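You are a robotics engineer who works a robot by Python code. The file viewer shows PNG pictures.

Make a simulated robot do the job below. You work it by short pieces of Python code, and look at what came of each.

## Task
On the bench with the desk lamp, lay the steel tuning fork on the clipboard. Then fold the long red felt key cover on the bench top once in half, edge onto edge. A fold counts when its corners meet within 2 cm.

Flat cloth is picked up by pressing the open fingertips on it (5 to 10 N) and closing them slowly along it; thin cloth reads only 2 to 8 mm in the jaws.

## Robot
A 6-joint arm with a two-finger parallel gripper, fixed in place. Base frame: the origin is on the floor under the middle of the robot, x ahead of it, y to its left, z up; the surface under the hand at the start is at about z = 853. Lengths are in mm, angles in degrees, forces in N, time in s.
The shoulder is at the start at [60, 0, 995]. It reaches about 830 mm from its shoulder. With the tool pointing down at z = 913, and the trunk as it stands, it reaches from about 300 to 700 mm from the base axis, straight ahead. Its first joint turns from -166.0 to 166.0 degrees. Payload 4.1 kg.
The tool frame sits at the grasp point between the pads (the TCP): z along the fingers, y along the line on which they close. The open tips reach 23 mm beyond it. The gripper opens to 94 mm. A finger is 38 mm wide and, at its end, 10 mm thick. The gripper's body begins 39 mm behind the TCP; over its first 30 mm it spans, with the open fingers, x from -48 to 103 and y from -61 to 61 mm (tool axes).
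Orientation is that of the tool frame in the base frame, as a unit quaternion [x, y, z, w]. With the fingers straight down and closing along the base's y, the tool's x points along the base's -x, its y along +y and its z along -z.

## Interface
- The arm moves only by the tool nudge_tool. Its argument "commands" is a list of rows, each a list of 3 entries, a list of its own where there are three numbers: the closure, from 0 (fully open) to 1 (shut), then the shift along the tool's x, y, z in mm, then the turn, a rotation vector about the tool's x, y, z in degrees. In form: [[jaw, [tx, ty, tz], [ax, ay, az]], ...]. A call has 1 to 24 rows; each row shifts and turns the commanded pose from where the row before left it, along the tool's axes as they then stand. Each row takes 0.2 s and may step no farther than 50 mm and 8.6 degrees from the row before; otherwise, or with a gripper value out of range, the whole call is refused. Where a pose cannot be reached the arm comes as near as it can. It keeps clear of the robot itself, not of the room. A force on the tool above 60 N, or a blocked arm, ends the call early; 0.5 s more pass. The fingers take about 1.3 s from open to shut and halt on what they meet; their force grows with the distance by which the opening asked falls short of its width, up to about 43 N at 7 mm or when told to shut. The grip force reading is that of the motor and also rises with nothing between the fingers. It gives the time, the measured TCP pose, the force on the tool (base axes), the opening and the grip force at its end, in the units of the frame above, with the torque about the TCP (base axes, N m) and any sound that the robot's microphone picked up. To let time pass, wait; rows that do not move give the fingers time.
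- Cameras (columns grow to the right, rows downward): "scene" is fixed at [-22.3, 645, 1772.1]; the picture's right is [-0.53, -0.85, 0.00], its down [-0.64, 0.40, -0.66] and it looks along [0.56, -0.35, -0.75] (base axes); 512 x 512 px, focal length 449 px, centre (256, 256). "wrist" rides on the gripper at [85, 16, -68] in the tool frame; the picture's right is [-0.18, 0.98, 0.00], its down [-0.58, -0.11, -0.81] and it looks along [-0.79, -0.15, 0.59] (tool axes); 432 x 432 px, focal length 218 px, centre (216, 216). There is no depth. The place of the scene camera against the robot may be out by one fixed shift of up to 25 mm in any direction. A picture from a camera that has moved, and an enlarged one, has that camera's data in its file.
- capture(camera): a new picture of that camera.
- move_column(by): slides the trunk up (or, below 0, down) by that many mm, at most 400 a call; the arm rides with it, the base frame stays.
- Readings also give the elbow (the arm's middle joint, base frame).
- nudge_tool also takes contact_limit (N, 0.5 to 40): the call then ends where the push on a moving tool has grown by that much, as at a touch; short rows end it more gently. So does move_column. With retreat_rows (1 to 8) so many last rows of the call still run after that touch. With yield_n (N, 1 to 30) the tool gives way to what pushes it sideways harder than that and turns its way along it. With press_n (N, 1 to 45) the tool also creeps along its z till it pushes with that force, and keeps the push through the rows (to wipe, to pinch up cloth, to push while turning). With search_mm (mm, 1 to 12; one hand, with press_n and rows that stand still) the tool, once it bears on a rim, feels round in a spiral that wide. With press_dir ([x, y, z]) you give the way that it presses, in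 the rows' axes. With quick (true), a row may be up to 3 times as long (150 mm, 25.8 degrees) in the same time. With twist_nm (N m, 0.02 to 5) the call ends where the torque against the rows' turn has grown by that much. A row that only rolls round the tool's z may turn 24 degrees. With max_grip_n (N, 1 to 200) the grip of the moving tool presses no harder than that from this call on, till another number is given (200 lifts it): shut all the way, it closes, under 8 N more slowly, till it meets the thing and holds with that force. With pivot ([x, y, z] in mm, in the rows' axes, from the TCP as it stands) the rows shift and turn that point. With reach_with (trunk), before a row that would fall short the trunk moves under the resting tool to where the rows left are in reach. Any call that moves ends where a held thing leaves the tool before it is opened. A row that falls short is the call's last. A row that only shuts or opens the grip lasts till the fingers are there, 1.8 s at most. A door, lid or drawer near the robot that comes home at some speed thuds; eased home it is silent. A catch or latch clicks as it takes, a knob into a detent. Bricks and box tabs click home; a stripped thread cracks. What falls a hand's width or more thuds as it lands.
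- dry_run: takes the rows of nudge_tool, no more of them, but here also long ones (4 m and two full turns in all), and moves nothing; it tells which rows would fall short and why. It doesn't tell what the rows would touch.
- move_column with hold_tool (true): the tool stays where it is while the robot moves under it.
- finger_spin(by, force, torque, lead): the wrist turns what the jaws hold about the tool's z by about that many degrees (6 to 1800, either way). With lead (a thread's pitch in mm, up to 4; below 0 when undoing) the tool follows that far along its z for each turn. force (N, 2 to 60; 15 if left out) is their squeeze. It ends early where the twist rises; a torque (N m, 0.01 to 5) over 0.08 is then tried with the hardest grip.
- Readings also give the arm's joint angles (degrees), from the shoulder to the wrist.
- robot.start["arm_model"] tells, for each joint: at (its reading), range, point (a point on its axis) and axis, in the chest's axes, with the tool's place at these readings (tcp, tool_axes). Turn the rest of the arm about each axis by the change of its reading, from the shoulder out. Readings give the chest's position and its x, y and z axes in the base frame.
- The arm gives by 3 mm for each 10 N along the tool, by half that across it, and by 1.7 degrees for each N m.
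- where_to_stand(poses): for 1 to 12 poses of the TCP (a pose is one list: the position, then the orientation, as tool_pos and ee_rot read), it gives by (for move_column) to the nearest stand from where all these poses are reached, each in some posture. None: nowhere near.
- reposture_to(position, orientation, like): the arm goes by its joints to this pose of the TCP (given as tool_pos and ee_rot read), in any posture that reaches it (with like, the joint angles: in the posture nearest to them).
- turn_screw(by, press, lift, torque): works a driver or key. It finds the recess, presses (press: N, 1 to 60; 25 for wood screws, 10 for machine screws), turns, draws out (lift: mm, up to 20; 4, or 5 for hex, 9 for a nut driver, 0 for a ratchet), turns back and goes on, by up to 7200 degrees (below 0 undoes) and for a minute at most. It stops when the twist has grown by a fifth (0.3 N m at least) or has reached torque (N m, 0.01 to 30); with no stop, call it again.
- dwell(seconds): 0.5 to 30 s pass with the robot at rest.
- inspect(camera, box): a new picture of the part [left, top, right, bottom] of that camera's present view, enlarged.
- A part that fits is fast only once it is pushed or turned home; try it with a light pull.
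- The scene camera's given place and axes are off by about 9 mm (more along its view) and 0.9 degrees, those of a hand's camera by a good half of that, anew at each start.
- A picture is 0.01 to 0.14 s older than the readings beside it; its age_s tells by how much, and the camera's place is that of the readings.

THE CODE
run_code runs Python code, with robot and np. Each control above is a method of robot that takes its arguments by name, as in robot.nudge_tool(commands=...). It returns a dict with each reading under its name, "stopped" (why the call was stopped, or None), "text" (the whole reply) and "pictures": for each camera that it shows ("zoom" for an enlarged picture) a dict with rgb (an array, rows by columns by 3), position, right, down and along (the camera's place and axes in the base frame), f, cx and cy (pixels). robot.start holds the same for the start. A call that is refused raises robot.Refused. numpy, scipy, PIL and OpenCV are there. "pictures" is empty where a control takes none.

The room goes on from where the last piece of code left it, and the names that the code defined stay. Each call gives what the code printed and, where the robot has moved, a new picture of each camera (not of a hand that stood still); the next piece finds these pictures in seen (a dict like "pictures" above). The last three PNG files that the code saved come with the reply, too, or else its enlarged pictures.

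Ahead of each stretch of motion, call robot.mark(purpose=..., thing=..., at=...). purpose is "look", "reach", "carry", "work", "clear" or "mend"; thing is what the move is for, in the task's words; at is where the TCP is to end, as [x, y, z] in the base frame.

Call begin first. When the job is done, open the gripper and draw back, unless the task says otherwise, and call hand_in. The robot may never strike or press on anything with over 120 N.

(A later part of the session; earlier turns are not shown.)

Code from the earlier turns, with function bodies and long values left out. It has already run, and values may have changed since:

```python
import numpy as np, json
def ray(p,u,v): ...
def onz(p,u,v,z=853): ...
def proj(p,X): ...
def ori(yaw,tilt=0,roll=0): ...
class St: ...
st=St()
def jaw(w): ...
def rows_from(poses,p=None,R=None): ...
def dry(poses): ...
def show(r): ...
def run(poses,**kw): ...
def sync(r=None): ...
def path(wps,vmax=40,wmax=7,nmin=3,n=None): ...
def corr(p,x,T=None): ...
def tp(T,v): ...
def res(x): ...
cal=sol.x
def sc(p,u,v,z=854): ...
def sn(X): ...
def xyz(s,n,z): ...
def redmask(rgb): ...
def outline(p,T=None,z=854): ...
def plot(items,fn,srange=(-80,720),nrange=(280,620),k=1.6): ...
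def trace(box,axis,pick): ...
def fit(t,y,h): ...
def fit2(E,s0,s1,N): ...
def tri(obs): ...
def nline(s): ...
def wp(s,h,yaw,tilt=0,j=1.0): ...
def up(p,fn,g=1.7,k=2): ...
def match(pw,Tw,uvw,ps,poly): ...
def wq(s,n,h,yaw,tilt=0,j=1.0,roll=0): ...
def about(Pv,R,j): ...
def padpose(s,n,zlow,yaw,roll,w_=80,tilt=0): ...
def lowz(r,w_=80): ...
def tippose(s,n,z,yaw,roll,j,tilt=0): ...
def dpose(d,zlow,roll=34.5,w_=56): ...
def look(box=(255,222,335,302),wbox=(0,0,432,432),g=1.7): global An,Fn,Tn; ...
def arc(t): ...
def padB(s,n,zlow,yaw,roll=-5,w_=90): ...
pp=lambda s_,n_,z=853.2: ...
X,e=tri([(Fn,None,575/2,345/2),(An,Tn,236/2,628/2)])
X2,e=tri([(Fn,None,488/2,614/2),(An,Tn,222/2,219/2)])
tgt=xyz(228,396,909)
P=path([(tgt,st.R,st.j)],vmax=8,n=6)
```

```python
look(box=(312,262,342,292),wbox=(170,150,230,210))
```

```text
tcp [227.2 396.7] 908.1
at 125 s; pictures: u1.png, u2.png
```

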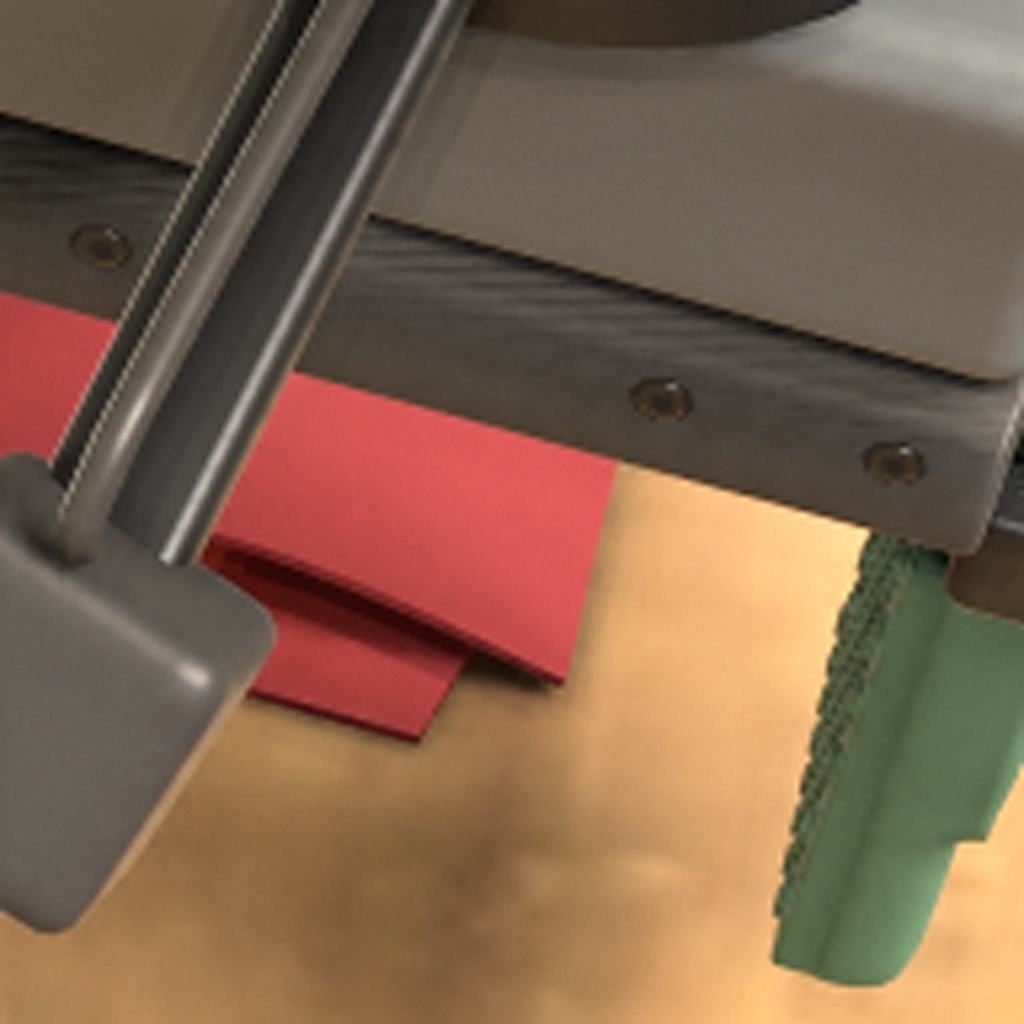

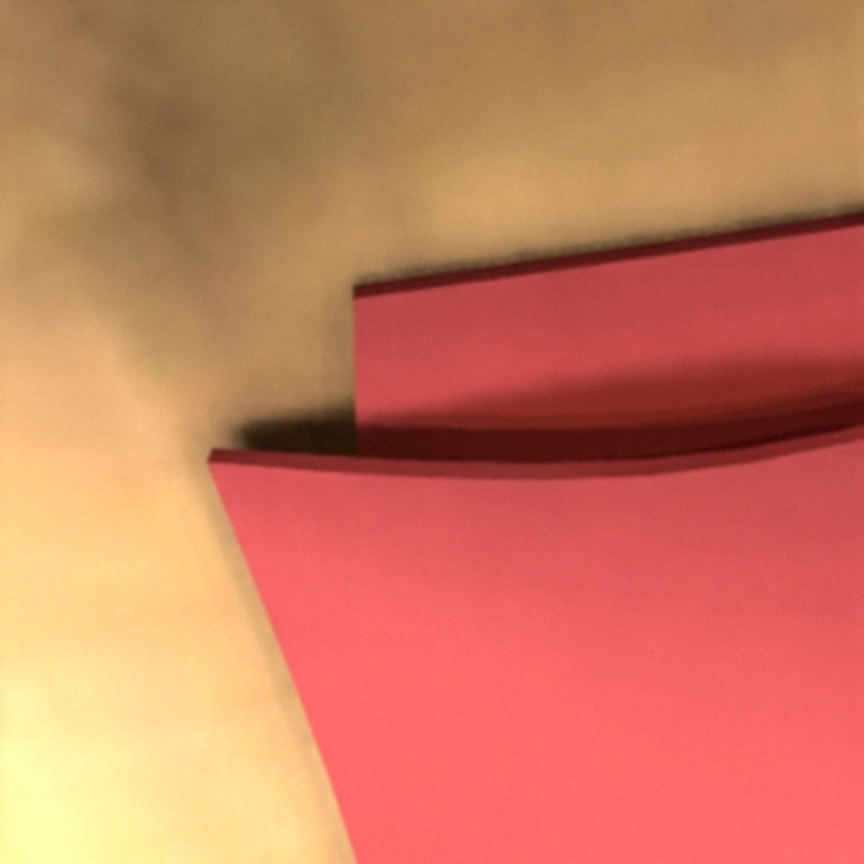

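```python
X,e=tri([(Fn,None,566/2,683/2),(An,Tn,210/2,456/2)]);print('FB',sn(X),X[2],e)
X2,e=tri([(Fn,None,420/2,738/2),(An,Tn,354/2,291/2)]);print('FD',sn(X2),X2[2],e)
print('tri gap',np.linalg.norm(X-X2))
for z in (854.2,855.5,857):
    a=sc(Fn,566/2,683/2,z);b=sc(Fn,420/2,738/2,854.2)
    c=onz(corr(An,cal,Tn),210/2,456/2,z);d=onz(corr(An,cal,Tn),354/2,291/2,854.2)
    print(z,'scene',sn(a),sn(b),np.linalg.norm(a-b).round(1),'wrist',sn(c),sn(d),np.linalg.norm(c-d).round(1))
```

```text
FB [254.  376.7] 853.3627931414399 [array([ 0.1, -2.7]), array([-2. , -4.1])]
FD [246.7 387.6] 851.8461003528797 [array([ 0.4, -1.8]), array([-1., -3.])]
tri gap 13.259163510838532
854.2 scene [252.7 376.6] [244.3 387.6] 13.8 wrist [253.9 376.9] [245.2 388.1] 14.2
855.5 scene [251.6 376.6] [244.3 387.6] 13.3 wrist [252.8 377.4] [245.2 388.1] 13.2
857 scene [250.4 376.6] [244.3 387.6] 12.8 wrist [251.4 377.8] [245.2 388.1] 12.4
at 125 s; pictures: none, as the robot has not moved
```

```python
tgt=xyz(265,245,1000)
P=path([(xyz(232,372,945),ori(-48,0,3),0.0),(tgt,ori(-48,0,0),0.0)],vmax=30)
print(len(P)); print(dry(P))
robot.mark(purpose='clear',thing='long red felt key cover',at=[float(x) for x in tgt])
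r=run(P)
look(box=(240,205,350,315))
```

```text
9
every row is in reach
{'time_s': 127.1, 'stopped': None, 'tool_pos': [420.2, -12.1, 999.5], 'ee_rot': [0.407, 0.913, 0.002, -0.001], 'wrist_force': [-0.2, 0.4, -0.4], 'torque': [0.0, 0.01, -0.02], 'grip_width': 93.9, 'gripper_force': 0.0, 'joint angles': [2.0, 2.2, 0.0, 116.9, 0.1, 61.0, 45.9], 'elbow': [107.3, -2.4, 1304.7], 'chest position': [0.2, -0.2, 997.7]}
tcp [263.7 245.6] 999.5
at 127 s; pictures: scene, wrist, u1.png, u2.png
```

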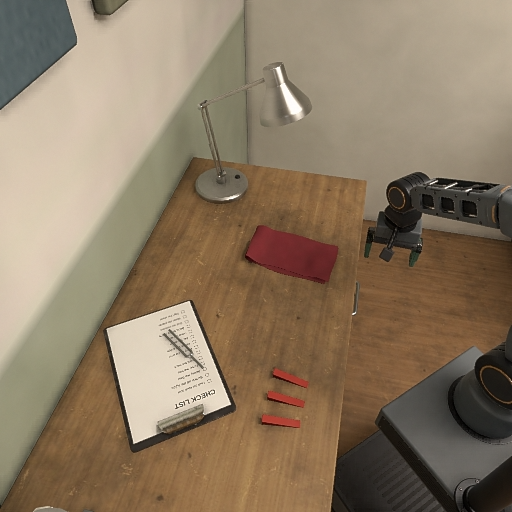

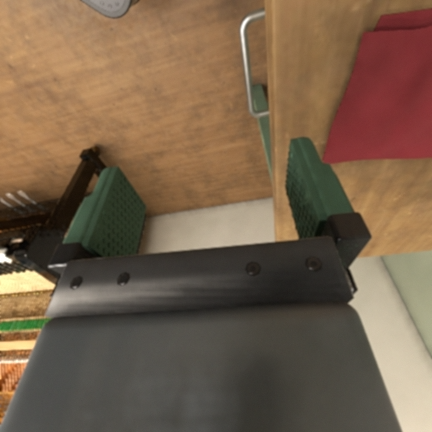

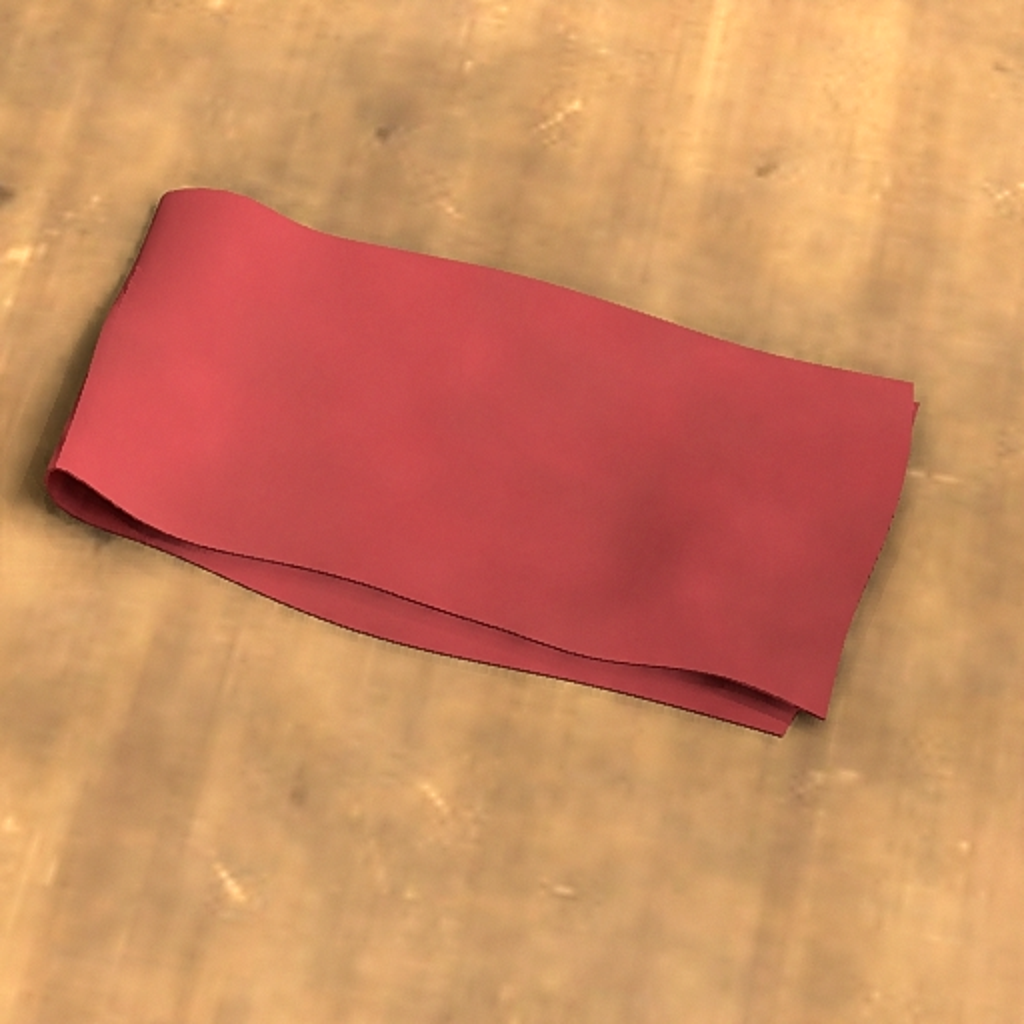

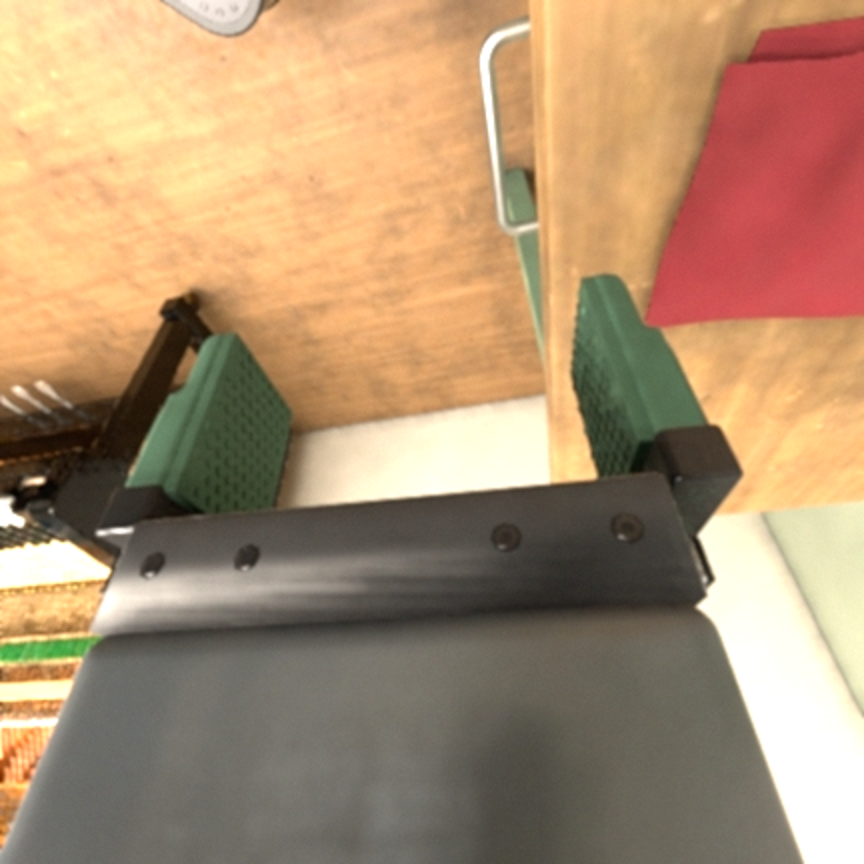

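```python
G0=robot.inspect(camera='scene',box=[300,235,355,290])['pictures']['zoom']
r=robot.dwell(seconds=5)
G1=robot.inspect(camera='scene',box=[300,235,355,290])['pictures']['zoom']
up(G0,'u0.png',1.6);up(G1,'u1.png',1.6)
G2=robot.inspect(camera='scene',box=[95,285,315,505])['pictures']['zoom'];up(G2,'u2.png',1.2)
```

```text
at 132 s; pictures: scene, wrist, u0.png, u1.png, u2.png
```

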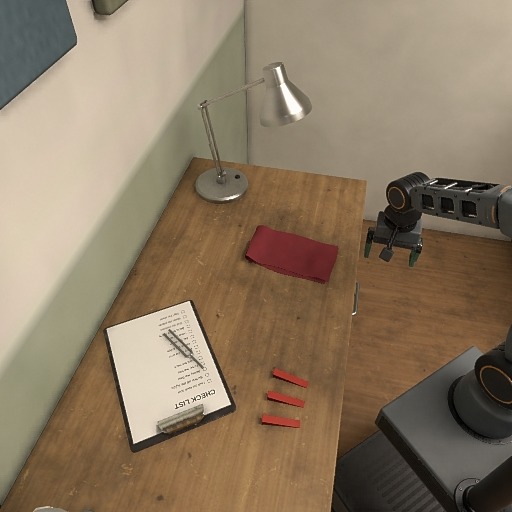

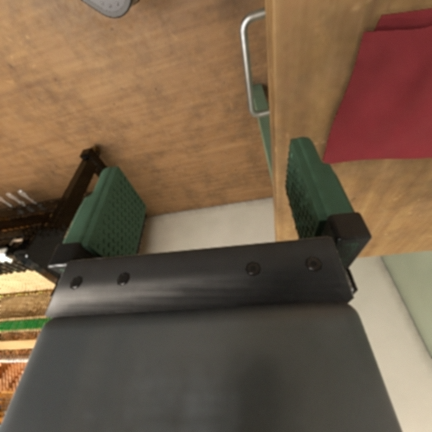

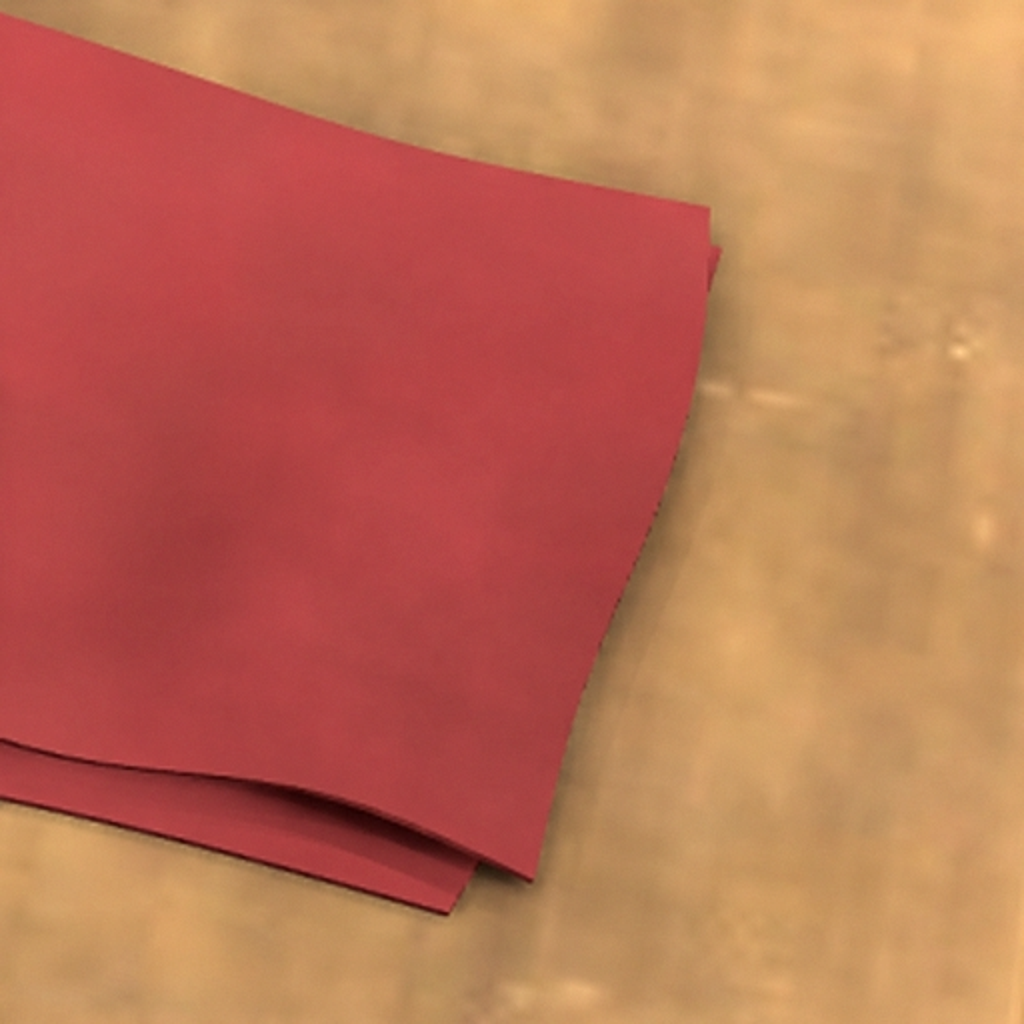

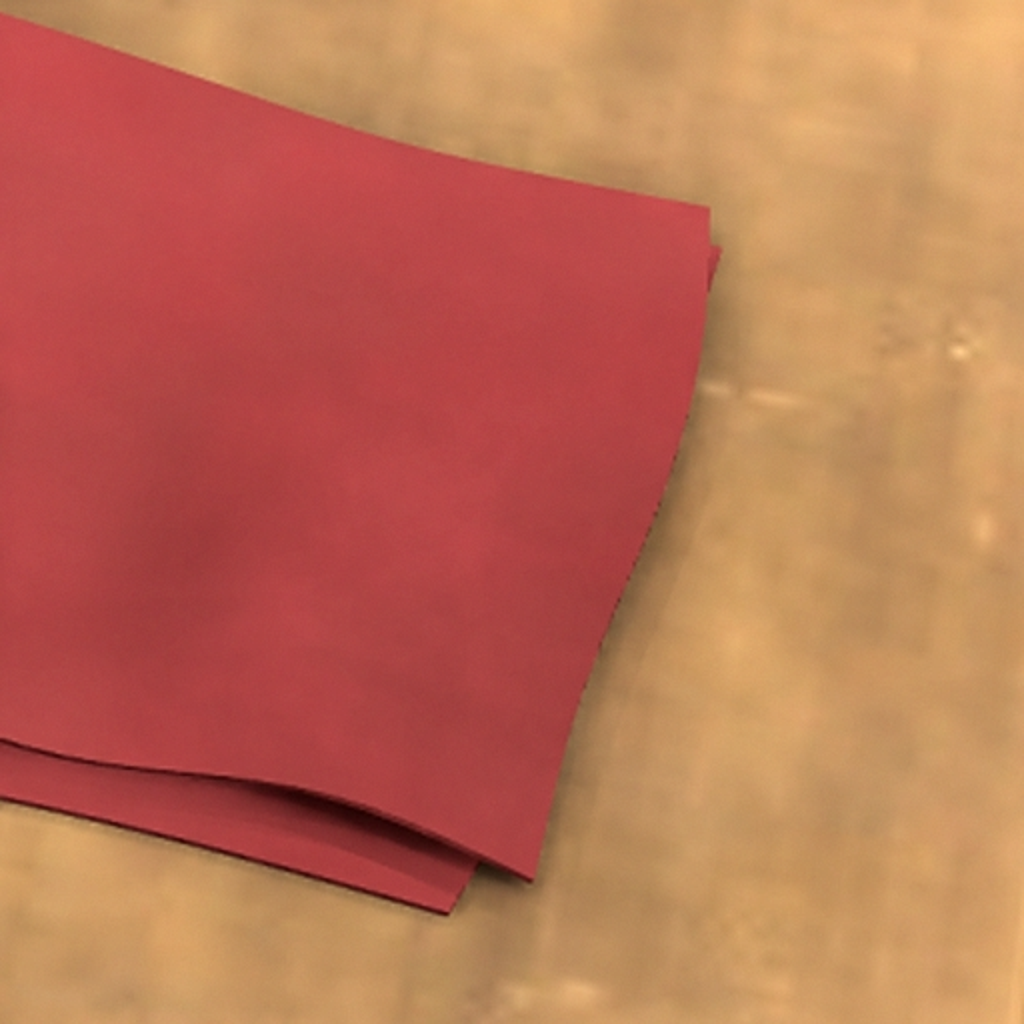

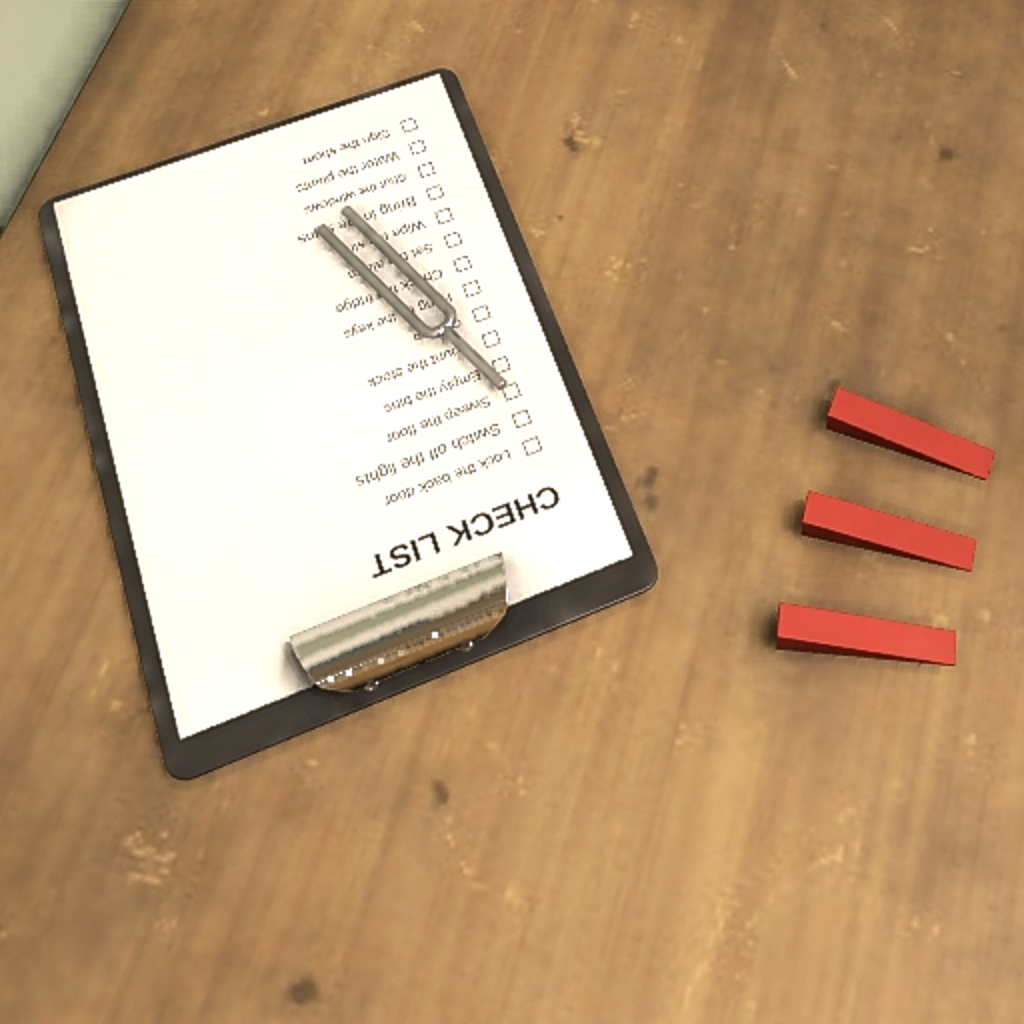

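```python
for z in (854.2,856,858):
    fa=sc(G1,710/2,208/2,z);fc=sc(G1,721/2,248/2,854.2);fb=sc(G1,533/2,880/2,z);fd=sc(G1,449/2,913/2,854.2)
    print(z,'FA-FC',sn(fa),sn(fc),np.linalg.norm(fa-fc).round(1),'FB-FD',sn(fb),sn(fd),np.linalg.norm(fb-fd).round(1))
from PIL import Image
a=robot.start['pictures']['scene']['rgb']; b=robot.capture(camera='scene')['pictures']['scene']['rgb']
Image.fromarray(np.hstack([a,b]).astype(np.uint8)).resize((1536,768)).save('cmp.png')
```

```text
854.2 FA-FC [389.1 366.4] [381.2 363.9] 8.3 FB-FD [252.9 376.8] [244.4 387.6] 13.8
856 FA-FC [387.4 366.4] [381.2 363.9] 7.0 FB-FD [251.5 376.8] [244.4 387.6] 13.0
858 FA-FC [385.5 366.5] [381.2 363.9] 6.3 FB-FD [249.8 376.8] [244.4 387.6] 12.7
at 132 s; pictures: cmp.png
```

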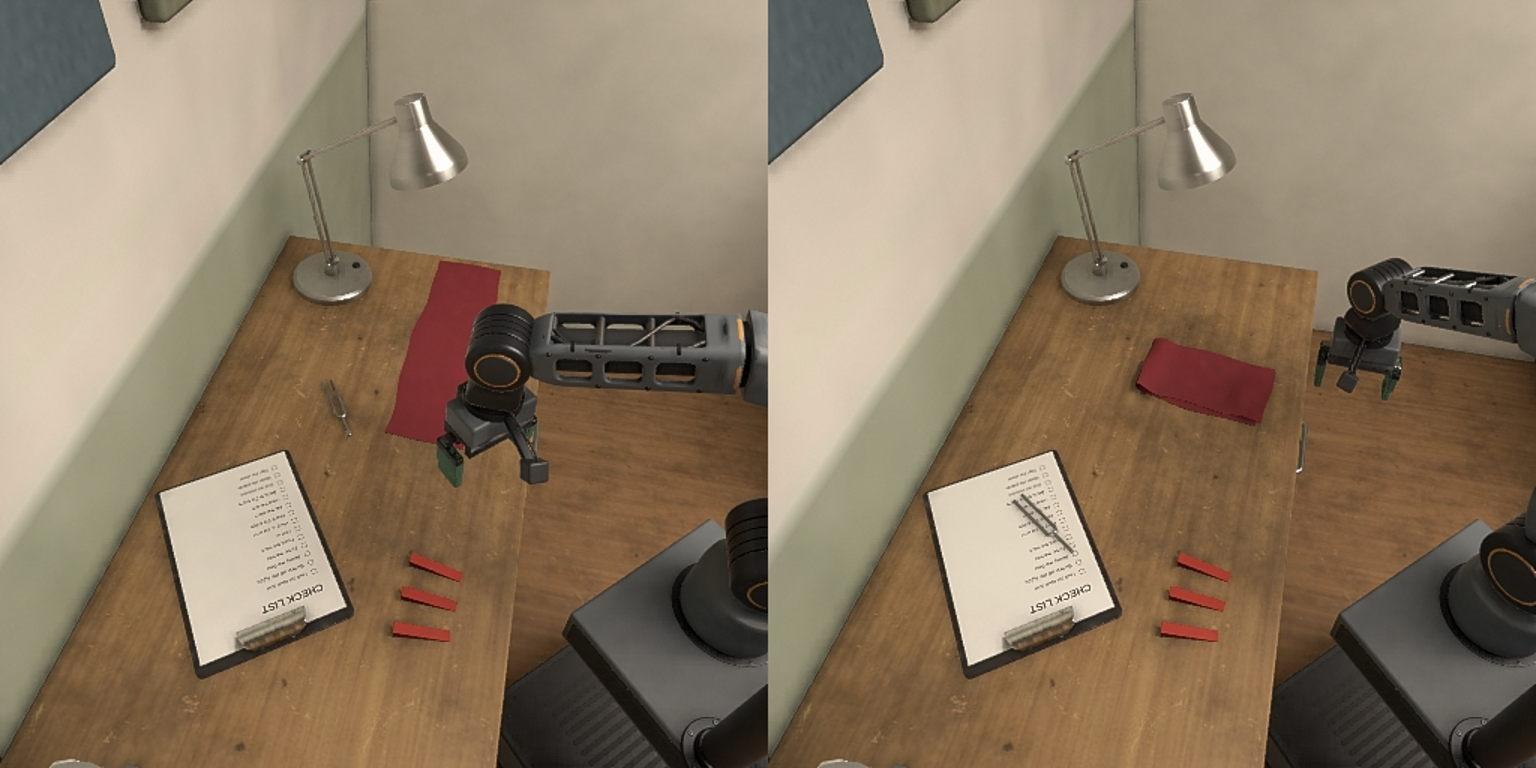

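Request:
hand_in()

```text
Handed in.
```

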